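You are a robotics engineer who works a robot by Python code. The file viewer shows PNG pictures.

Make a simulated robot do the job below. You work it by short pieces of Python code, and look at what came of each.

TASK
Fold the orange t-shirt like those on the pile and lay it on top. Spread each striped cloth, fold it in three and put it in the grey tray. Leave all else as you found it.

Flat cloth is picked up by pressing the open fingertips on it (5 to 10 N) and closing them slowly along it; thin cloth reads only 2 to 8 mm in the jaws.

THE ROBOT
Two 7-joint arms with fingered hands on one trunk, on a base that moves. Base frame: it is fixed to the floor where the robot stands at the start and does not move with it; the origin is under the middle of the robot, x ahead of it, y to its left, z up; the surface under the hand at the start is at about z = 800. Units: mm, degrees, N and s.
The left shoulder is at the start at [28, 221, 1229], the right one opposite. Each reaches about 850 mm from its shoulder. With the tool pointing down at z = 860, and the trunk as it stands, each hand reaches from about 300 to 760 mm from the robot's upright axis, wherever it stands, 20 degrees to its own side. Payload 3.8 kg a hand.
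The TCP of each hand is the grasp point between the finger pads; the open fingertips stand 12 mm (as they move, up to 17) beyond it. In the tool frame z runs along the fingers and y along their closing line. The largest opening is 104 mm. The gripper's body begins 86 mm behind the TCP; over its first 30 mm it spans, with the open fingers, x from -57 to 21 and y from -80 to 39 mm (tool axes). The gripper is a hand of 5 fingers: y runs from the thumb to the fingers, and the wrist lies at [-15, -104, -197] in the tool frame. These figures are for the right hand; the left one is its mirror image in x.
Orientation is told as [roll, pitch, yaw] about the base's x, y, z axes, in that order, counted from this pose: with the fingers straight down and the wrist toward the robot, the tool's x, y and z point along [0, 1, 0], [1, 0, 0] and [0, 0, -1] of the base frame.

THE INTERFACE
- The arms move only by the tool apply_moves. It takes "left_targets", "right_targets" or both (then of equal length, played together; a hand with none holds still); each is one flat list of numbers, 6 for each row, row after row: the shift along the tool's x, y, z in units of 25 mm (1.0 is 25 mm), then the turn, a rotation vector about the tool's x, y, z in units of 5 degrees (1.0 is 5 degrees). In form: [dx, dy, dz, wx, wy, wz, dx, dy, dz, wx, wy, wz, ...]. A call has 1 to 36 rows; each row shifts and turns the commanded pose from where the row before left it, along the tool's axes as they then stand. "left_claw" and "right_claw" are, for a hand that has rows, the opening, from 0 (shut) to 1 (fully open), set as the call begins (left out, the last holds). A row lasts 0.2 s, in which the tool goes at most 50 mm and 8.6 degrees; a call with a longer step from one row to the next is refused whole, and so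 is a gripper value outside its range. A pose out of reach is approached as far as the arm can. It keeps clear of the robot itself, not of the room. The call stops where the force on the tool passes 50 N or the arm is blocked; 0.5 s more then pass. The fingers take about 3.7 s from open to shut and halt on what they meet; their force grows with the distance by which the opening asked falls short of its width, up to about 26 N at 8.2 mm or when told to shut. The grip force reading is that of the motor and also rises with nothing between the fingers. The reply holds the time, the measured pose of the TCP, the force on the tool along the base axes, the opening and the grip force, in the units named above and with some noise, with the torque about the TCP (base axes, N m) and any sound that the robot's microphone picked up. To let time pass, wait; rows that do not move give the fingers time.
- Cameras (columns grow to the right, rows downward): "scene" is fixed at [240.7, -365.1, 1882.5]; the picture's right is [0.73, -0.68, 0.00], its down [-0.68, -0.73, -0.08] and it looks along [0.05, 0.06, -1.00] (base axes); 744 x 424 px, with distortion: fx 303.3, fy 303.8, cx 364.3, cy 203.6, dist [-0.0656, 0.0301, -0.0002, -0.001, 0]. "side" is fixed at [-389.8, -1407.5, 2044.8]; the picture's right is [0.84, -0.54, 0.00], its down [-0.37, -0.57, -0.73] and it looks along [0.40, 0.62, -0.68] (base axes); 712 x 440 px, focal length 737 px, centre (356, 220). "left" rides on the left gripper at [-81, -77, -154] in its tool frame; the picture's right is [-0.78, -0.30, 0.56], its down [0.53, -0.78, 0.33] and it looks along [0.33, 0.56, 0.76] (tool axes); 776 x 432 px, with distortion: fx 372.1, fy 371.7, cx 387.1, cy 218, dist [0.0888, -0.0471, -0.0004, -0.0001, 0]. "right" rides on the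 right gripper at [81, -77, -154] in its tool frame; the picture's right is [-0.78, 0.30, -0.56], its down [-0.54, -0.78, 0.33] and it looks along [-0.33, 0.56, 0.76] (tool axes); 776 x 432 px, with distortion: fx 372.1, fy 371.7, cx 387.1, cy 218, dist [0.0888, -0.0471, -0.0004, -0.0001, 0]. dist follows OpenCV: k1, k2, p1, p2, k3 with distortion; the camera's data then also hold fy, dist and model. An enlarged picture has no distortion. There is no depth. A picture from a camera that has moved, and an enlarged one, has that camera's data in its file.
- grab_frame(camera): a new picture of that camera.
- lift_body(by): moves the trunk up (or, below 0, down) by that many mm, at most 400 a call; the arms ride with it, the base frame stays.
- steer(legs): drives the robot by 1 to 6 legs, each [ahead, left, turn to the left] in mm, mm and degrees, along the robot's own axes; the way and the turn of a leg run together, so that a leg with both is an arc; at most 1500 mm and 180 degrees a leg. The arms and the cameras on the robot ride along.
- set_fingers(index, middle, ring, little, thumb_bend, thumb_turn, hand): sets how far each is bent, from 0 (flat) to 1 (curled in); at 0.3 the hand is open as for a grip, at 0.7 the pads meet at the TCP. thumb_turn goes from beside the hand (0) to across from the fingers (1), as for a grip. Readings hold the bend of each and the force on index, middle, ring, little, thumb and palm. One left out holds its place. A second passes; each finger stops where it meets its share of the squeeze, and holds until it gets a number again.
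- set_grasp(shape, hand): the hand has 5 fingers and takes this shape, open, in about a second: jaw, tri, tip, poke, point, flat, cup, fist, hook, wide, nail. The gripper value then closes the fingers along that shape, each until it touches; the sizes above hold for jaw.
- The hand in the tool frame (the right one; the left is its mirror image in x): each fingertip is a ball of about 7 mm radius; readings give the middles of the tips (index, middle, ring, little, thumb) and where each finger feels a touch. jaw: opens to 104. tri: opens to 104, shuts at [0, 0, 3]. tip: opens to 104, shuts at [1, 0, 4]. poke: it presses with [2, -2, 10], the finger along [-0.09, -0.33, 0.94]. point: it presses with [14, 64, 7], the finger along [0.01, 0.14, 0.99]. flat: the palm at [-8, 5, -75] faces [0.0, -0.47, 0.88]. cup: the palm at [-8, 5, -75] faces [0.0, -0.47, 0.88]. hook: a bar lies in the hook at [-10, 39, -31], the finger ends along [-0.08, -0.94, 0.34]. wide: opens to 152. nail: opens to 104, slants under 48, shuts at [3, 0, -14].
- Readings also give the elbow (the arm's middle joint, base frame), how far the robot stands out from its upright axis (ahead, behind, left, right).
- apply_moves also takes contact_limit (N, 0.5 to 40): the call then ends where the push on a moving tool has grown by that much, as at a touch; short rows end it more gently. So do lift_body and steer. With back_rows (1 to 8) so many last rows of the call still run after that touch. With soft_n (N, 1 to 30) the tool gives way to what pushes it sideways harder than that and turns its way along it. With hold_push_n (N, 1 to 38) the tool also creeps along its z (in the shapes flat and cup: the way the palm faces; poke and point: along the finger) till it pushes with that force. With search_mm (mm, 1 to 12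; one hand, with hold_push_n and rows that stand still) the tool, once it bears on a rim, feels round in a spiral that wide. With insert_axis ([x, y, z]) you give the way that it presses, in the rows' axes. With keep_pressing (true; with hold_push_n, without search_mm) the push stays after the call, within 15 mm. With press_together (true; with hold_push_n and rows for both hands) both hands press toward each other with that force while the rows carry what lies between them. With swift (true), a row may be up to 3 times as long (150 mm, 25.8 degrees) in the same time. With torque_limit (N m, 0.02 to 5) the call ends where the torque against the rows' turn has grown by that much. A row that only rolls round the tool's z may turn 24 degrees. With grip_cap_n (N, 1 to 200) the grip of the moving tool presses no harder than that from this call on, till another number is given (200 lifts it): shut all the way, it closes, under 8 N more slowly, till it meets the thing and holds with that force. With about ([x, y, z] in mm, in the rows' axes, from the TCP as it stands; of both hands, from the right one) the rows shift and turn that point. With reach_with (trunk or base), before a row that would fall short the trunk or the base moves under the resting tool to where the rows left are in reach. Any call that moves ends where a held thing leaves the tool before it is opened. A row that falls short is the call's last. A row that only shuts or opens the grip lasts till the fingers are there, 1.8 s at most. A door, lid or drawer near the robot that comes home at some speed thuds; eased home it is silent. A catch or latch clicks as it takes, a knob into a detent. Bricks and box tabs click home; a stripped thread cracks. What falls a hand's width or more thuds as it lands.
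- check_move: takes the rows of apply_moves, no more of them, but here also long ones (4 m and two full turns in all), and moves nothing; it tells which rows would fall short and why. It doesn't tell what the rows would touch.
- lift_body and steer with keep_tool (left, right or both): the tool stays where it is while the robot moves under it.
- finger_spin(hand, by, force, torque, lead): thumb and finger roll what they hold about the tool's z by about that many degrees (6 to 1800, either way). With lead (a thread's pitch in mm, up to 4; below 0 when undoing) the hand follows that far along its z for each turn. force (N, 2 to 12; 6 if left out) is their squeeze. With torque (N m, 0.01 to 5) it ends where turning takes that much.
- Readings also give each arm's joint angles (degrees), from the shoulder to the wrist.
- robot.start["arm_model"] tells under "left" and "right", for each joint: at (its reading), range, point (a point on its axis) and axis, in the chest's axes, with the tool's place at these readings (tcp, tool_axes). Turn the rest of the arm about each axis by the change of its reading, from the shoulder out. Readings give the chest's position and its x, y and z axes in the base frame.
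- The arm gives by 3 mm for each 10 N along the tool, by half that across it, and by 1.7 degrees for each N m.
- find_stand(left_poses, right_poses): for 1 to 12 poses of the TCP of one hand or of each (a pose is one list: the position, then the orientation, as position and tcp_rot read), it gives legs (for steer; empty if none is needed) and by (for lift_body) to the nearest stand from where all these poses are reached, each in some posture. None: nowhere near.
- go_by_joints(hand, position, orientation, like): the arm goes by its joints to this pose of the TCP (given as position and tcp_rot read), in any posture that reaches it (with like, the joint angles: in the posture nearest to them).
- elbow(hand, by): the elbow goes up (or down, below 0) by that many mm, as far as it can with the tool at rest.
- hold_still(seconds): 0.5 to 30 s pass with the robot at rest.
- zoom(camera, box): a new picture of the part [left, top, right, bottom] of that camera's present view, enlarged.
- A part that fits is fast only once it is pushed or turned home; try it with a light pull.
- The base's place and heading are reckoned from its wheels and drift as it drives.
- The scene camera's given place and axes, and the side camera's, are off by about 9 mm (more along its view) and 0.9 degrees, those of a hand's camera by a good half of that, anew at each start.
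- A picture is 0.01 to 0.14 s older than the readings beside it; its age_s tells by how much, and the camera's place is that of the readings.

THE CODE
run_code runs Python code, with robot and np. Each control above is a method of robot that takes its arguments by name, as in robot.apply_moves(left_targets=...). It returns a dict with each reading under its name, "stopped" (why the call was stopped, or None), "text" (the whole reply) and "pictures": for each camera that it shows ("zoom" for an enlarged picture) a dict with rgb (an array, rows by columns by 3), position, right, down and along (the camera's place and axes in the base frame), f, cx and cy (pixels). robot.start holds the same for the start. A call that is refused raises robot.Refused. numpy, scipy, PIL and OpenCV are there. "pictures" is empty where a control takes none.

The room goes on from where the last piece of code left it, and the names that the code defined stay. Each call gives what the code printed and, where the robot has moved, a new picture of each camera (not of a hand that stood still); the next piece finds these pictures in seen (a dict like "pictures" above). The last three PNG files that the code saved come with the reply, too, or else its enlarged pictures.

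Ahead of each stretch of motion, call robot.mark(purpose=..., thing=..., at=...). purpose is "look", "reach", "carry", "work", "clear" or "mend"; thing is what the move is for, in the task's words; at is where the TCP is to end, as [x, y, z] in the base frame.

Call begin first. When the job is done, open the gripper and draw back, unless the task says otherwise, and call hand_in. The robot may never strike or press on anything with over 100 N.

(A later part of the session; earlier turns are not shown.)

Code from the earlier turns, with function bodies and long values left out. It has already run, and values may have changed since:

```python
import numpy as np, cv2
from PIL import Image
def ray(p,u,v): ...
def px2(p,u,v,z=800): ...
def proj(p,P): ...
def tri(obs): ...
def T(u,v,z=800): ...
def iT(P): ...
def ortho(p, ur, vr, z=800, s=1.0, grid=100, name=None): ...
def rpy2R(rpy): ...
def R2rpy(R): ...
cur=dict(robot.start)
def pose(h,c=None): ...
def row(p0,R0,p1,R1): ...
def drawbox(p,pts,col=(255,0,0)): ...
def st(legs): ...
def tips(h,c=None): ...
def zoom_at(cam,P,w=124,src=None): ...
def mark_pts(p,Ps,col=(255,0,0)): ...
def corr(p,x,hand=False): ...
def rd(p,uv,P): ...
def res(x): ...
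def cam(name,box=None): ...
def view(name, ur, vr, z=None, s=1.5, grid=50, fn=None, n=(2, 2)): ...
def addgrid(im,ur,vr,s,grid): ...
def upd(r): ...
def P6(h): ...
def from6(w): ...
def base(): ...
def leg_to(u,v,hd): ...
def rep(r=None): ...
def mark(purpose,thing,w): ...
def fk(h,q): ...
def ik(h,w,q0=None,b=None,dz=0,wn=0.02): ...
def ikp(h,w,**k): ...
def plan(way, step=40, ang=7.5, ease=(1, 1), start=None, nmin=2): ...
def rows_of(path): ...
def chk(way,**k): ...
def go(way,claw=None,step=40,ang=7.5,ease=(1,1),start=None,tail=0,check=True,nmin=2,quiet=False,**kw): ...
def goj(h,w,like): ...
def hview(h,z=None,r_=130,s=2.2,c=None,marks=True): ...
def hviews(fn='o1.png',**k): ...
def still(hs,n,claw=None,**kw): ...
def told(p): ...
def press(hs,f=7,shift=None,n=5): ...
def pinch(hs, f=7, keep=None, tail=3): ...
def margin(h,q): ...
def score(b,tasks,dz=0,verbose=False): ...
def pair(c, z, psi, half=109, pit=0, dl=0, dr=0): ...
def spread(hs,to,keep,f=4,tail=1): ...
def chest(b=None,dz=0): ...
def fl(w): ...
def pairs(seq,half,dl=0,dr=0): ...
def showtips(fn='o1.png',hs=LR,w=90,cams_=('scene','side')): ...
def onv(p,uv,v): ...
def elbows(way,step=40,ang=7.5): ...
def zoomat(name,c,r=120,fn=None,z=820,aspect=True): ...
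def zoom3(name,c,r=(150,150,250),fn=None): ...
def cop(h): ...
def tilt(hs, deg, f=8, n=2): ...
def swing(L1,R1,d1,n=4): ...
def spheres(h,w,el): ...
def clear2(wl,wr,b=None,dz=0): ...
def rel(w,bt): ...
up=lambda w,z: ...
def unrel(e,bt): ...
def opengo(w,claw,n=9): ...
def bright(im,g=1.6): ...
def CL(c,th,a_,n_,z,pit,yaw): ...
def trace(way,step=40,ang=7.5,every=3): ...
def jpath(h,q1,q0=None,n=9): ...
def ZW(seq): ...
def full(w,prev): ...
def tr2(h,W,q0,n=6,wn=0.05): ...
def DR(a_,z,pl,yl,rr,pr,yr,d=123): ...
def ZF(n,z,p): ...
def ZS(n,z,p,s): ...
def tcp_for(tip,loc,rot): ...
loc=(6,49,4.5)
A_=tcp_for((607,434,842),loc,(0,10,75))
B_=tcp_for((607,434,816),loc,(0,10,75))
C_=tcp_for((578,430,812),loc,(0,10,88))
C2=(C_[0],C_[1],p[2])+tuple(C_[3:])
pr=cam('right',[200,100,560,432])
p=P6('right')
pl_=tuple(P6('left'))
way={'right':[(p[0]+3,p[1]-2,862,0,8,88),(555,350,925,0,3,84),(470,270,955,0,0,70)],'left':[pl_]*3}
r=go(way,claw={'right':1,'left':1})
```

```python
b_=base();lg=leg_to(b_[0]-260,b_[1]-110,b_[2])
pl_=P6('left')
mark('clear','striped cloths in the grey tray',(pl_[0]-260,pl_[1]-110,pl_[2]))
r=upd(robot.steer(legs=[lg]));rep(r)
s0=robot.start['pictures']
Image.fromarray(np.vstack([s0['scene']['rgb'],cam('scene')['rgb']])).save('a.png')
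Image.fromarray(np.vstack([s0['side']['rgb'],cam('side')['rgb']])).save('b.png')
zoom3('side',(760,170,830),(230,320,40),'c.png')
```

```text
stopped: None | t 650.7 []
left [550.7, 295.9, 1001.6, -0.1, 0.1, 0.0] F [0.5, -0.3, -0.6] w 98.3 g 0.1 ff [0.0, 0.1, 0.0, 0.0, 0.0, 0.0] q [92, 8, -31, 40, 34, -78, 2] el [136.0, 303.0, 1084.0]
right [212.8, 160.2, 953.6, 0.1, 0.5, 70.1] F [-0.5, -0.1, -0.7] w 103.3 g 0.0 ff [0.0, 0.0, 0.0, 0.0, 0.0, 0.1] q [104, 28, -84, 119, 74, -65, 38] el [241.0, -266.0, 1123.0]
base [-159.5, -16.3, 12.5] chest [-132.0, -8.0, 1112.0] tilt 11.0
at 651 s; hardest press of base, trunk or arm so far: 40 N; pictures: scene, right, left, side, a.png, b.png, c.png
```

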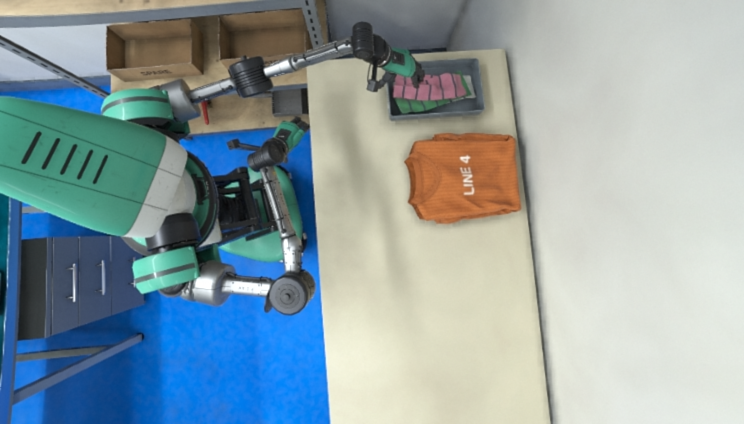

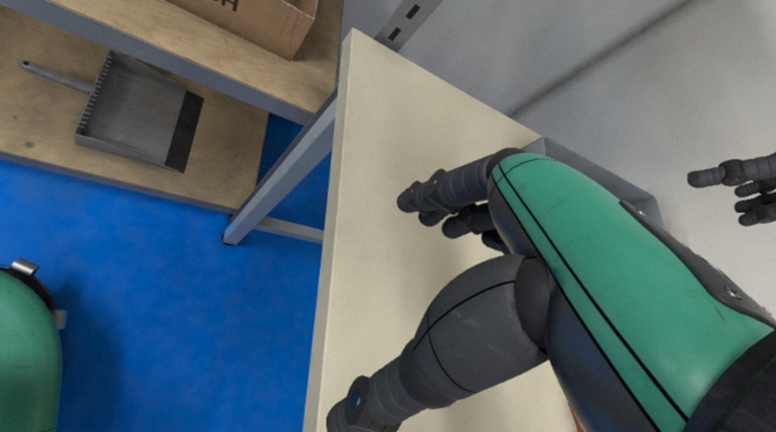

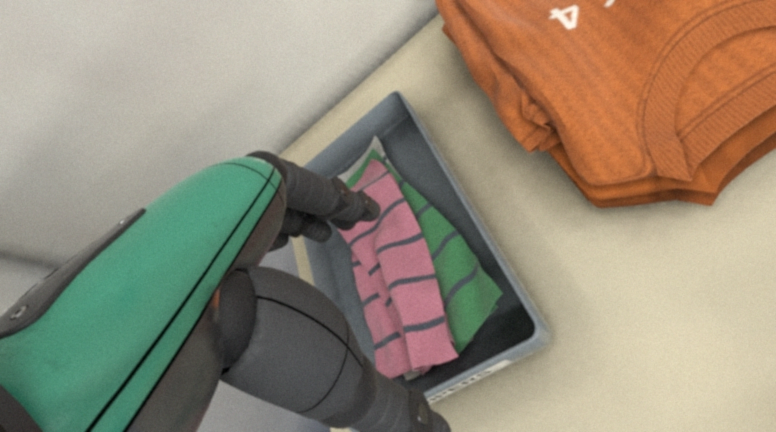

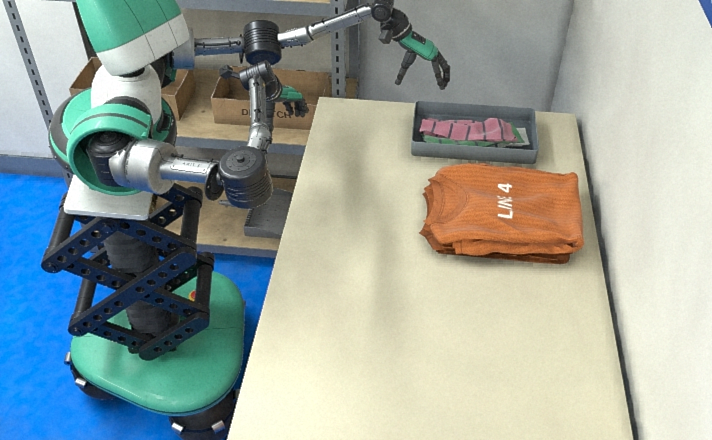

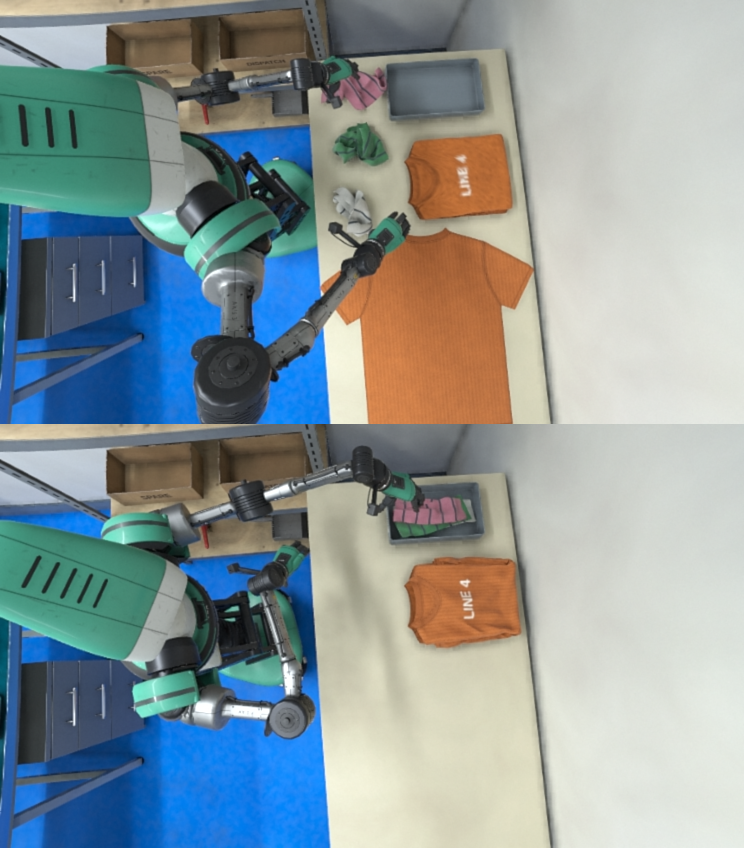

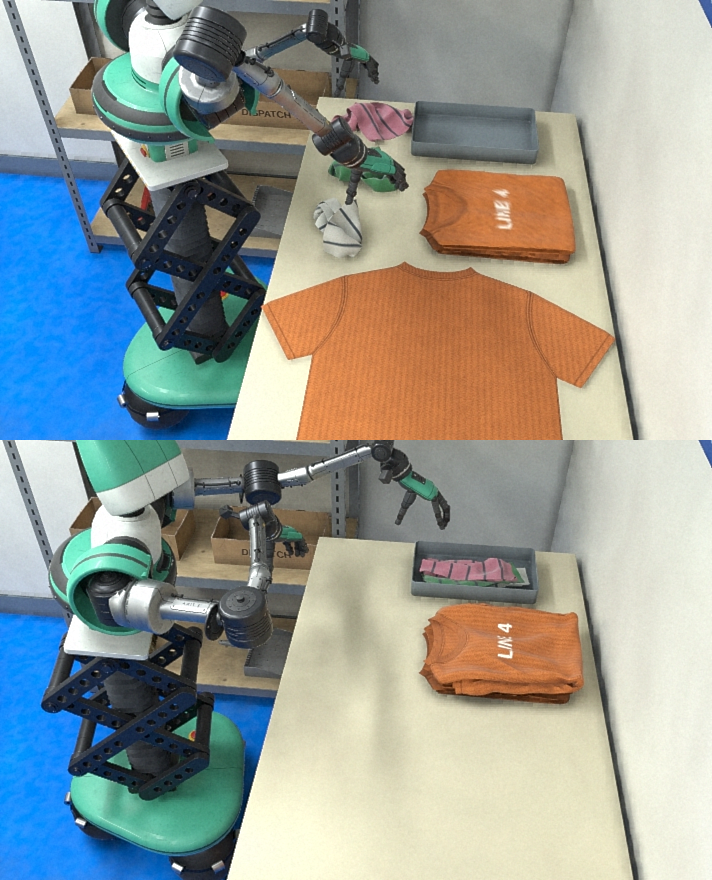

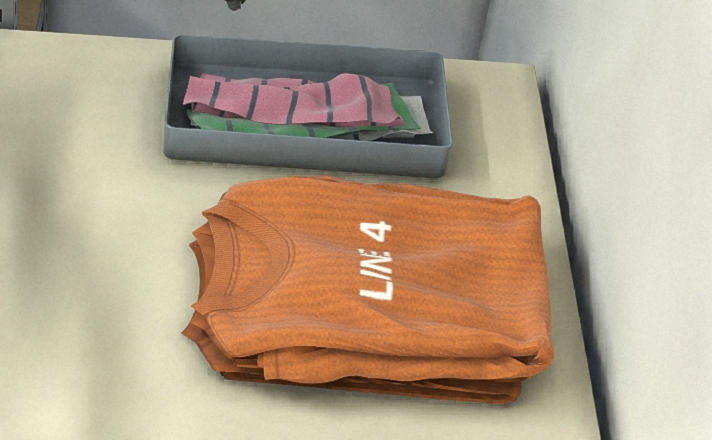

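Request:
hand_in()

```text
Handed in.
```

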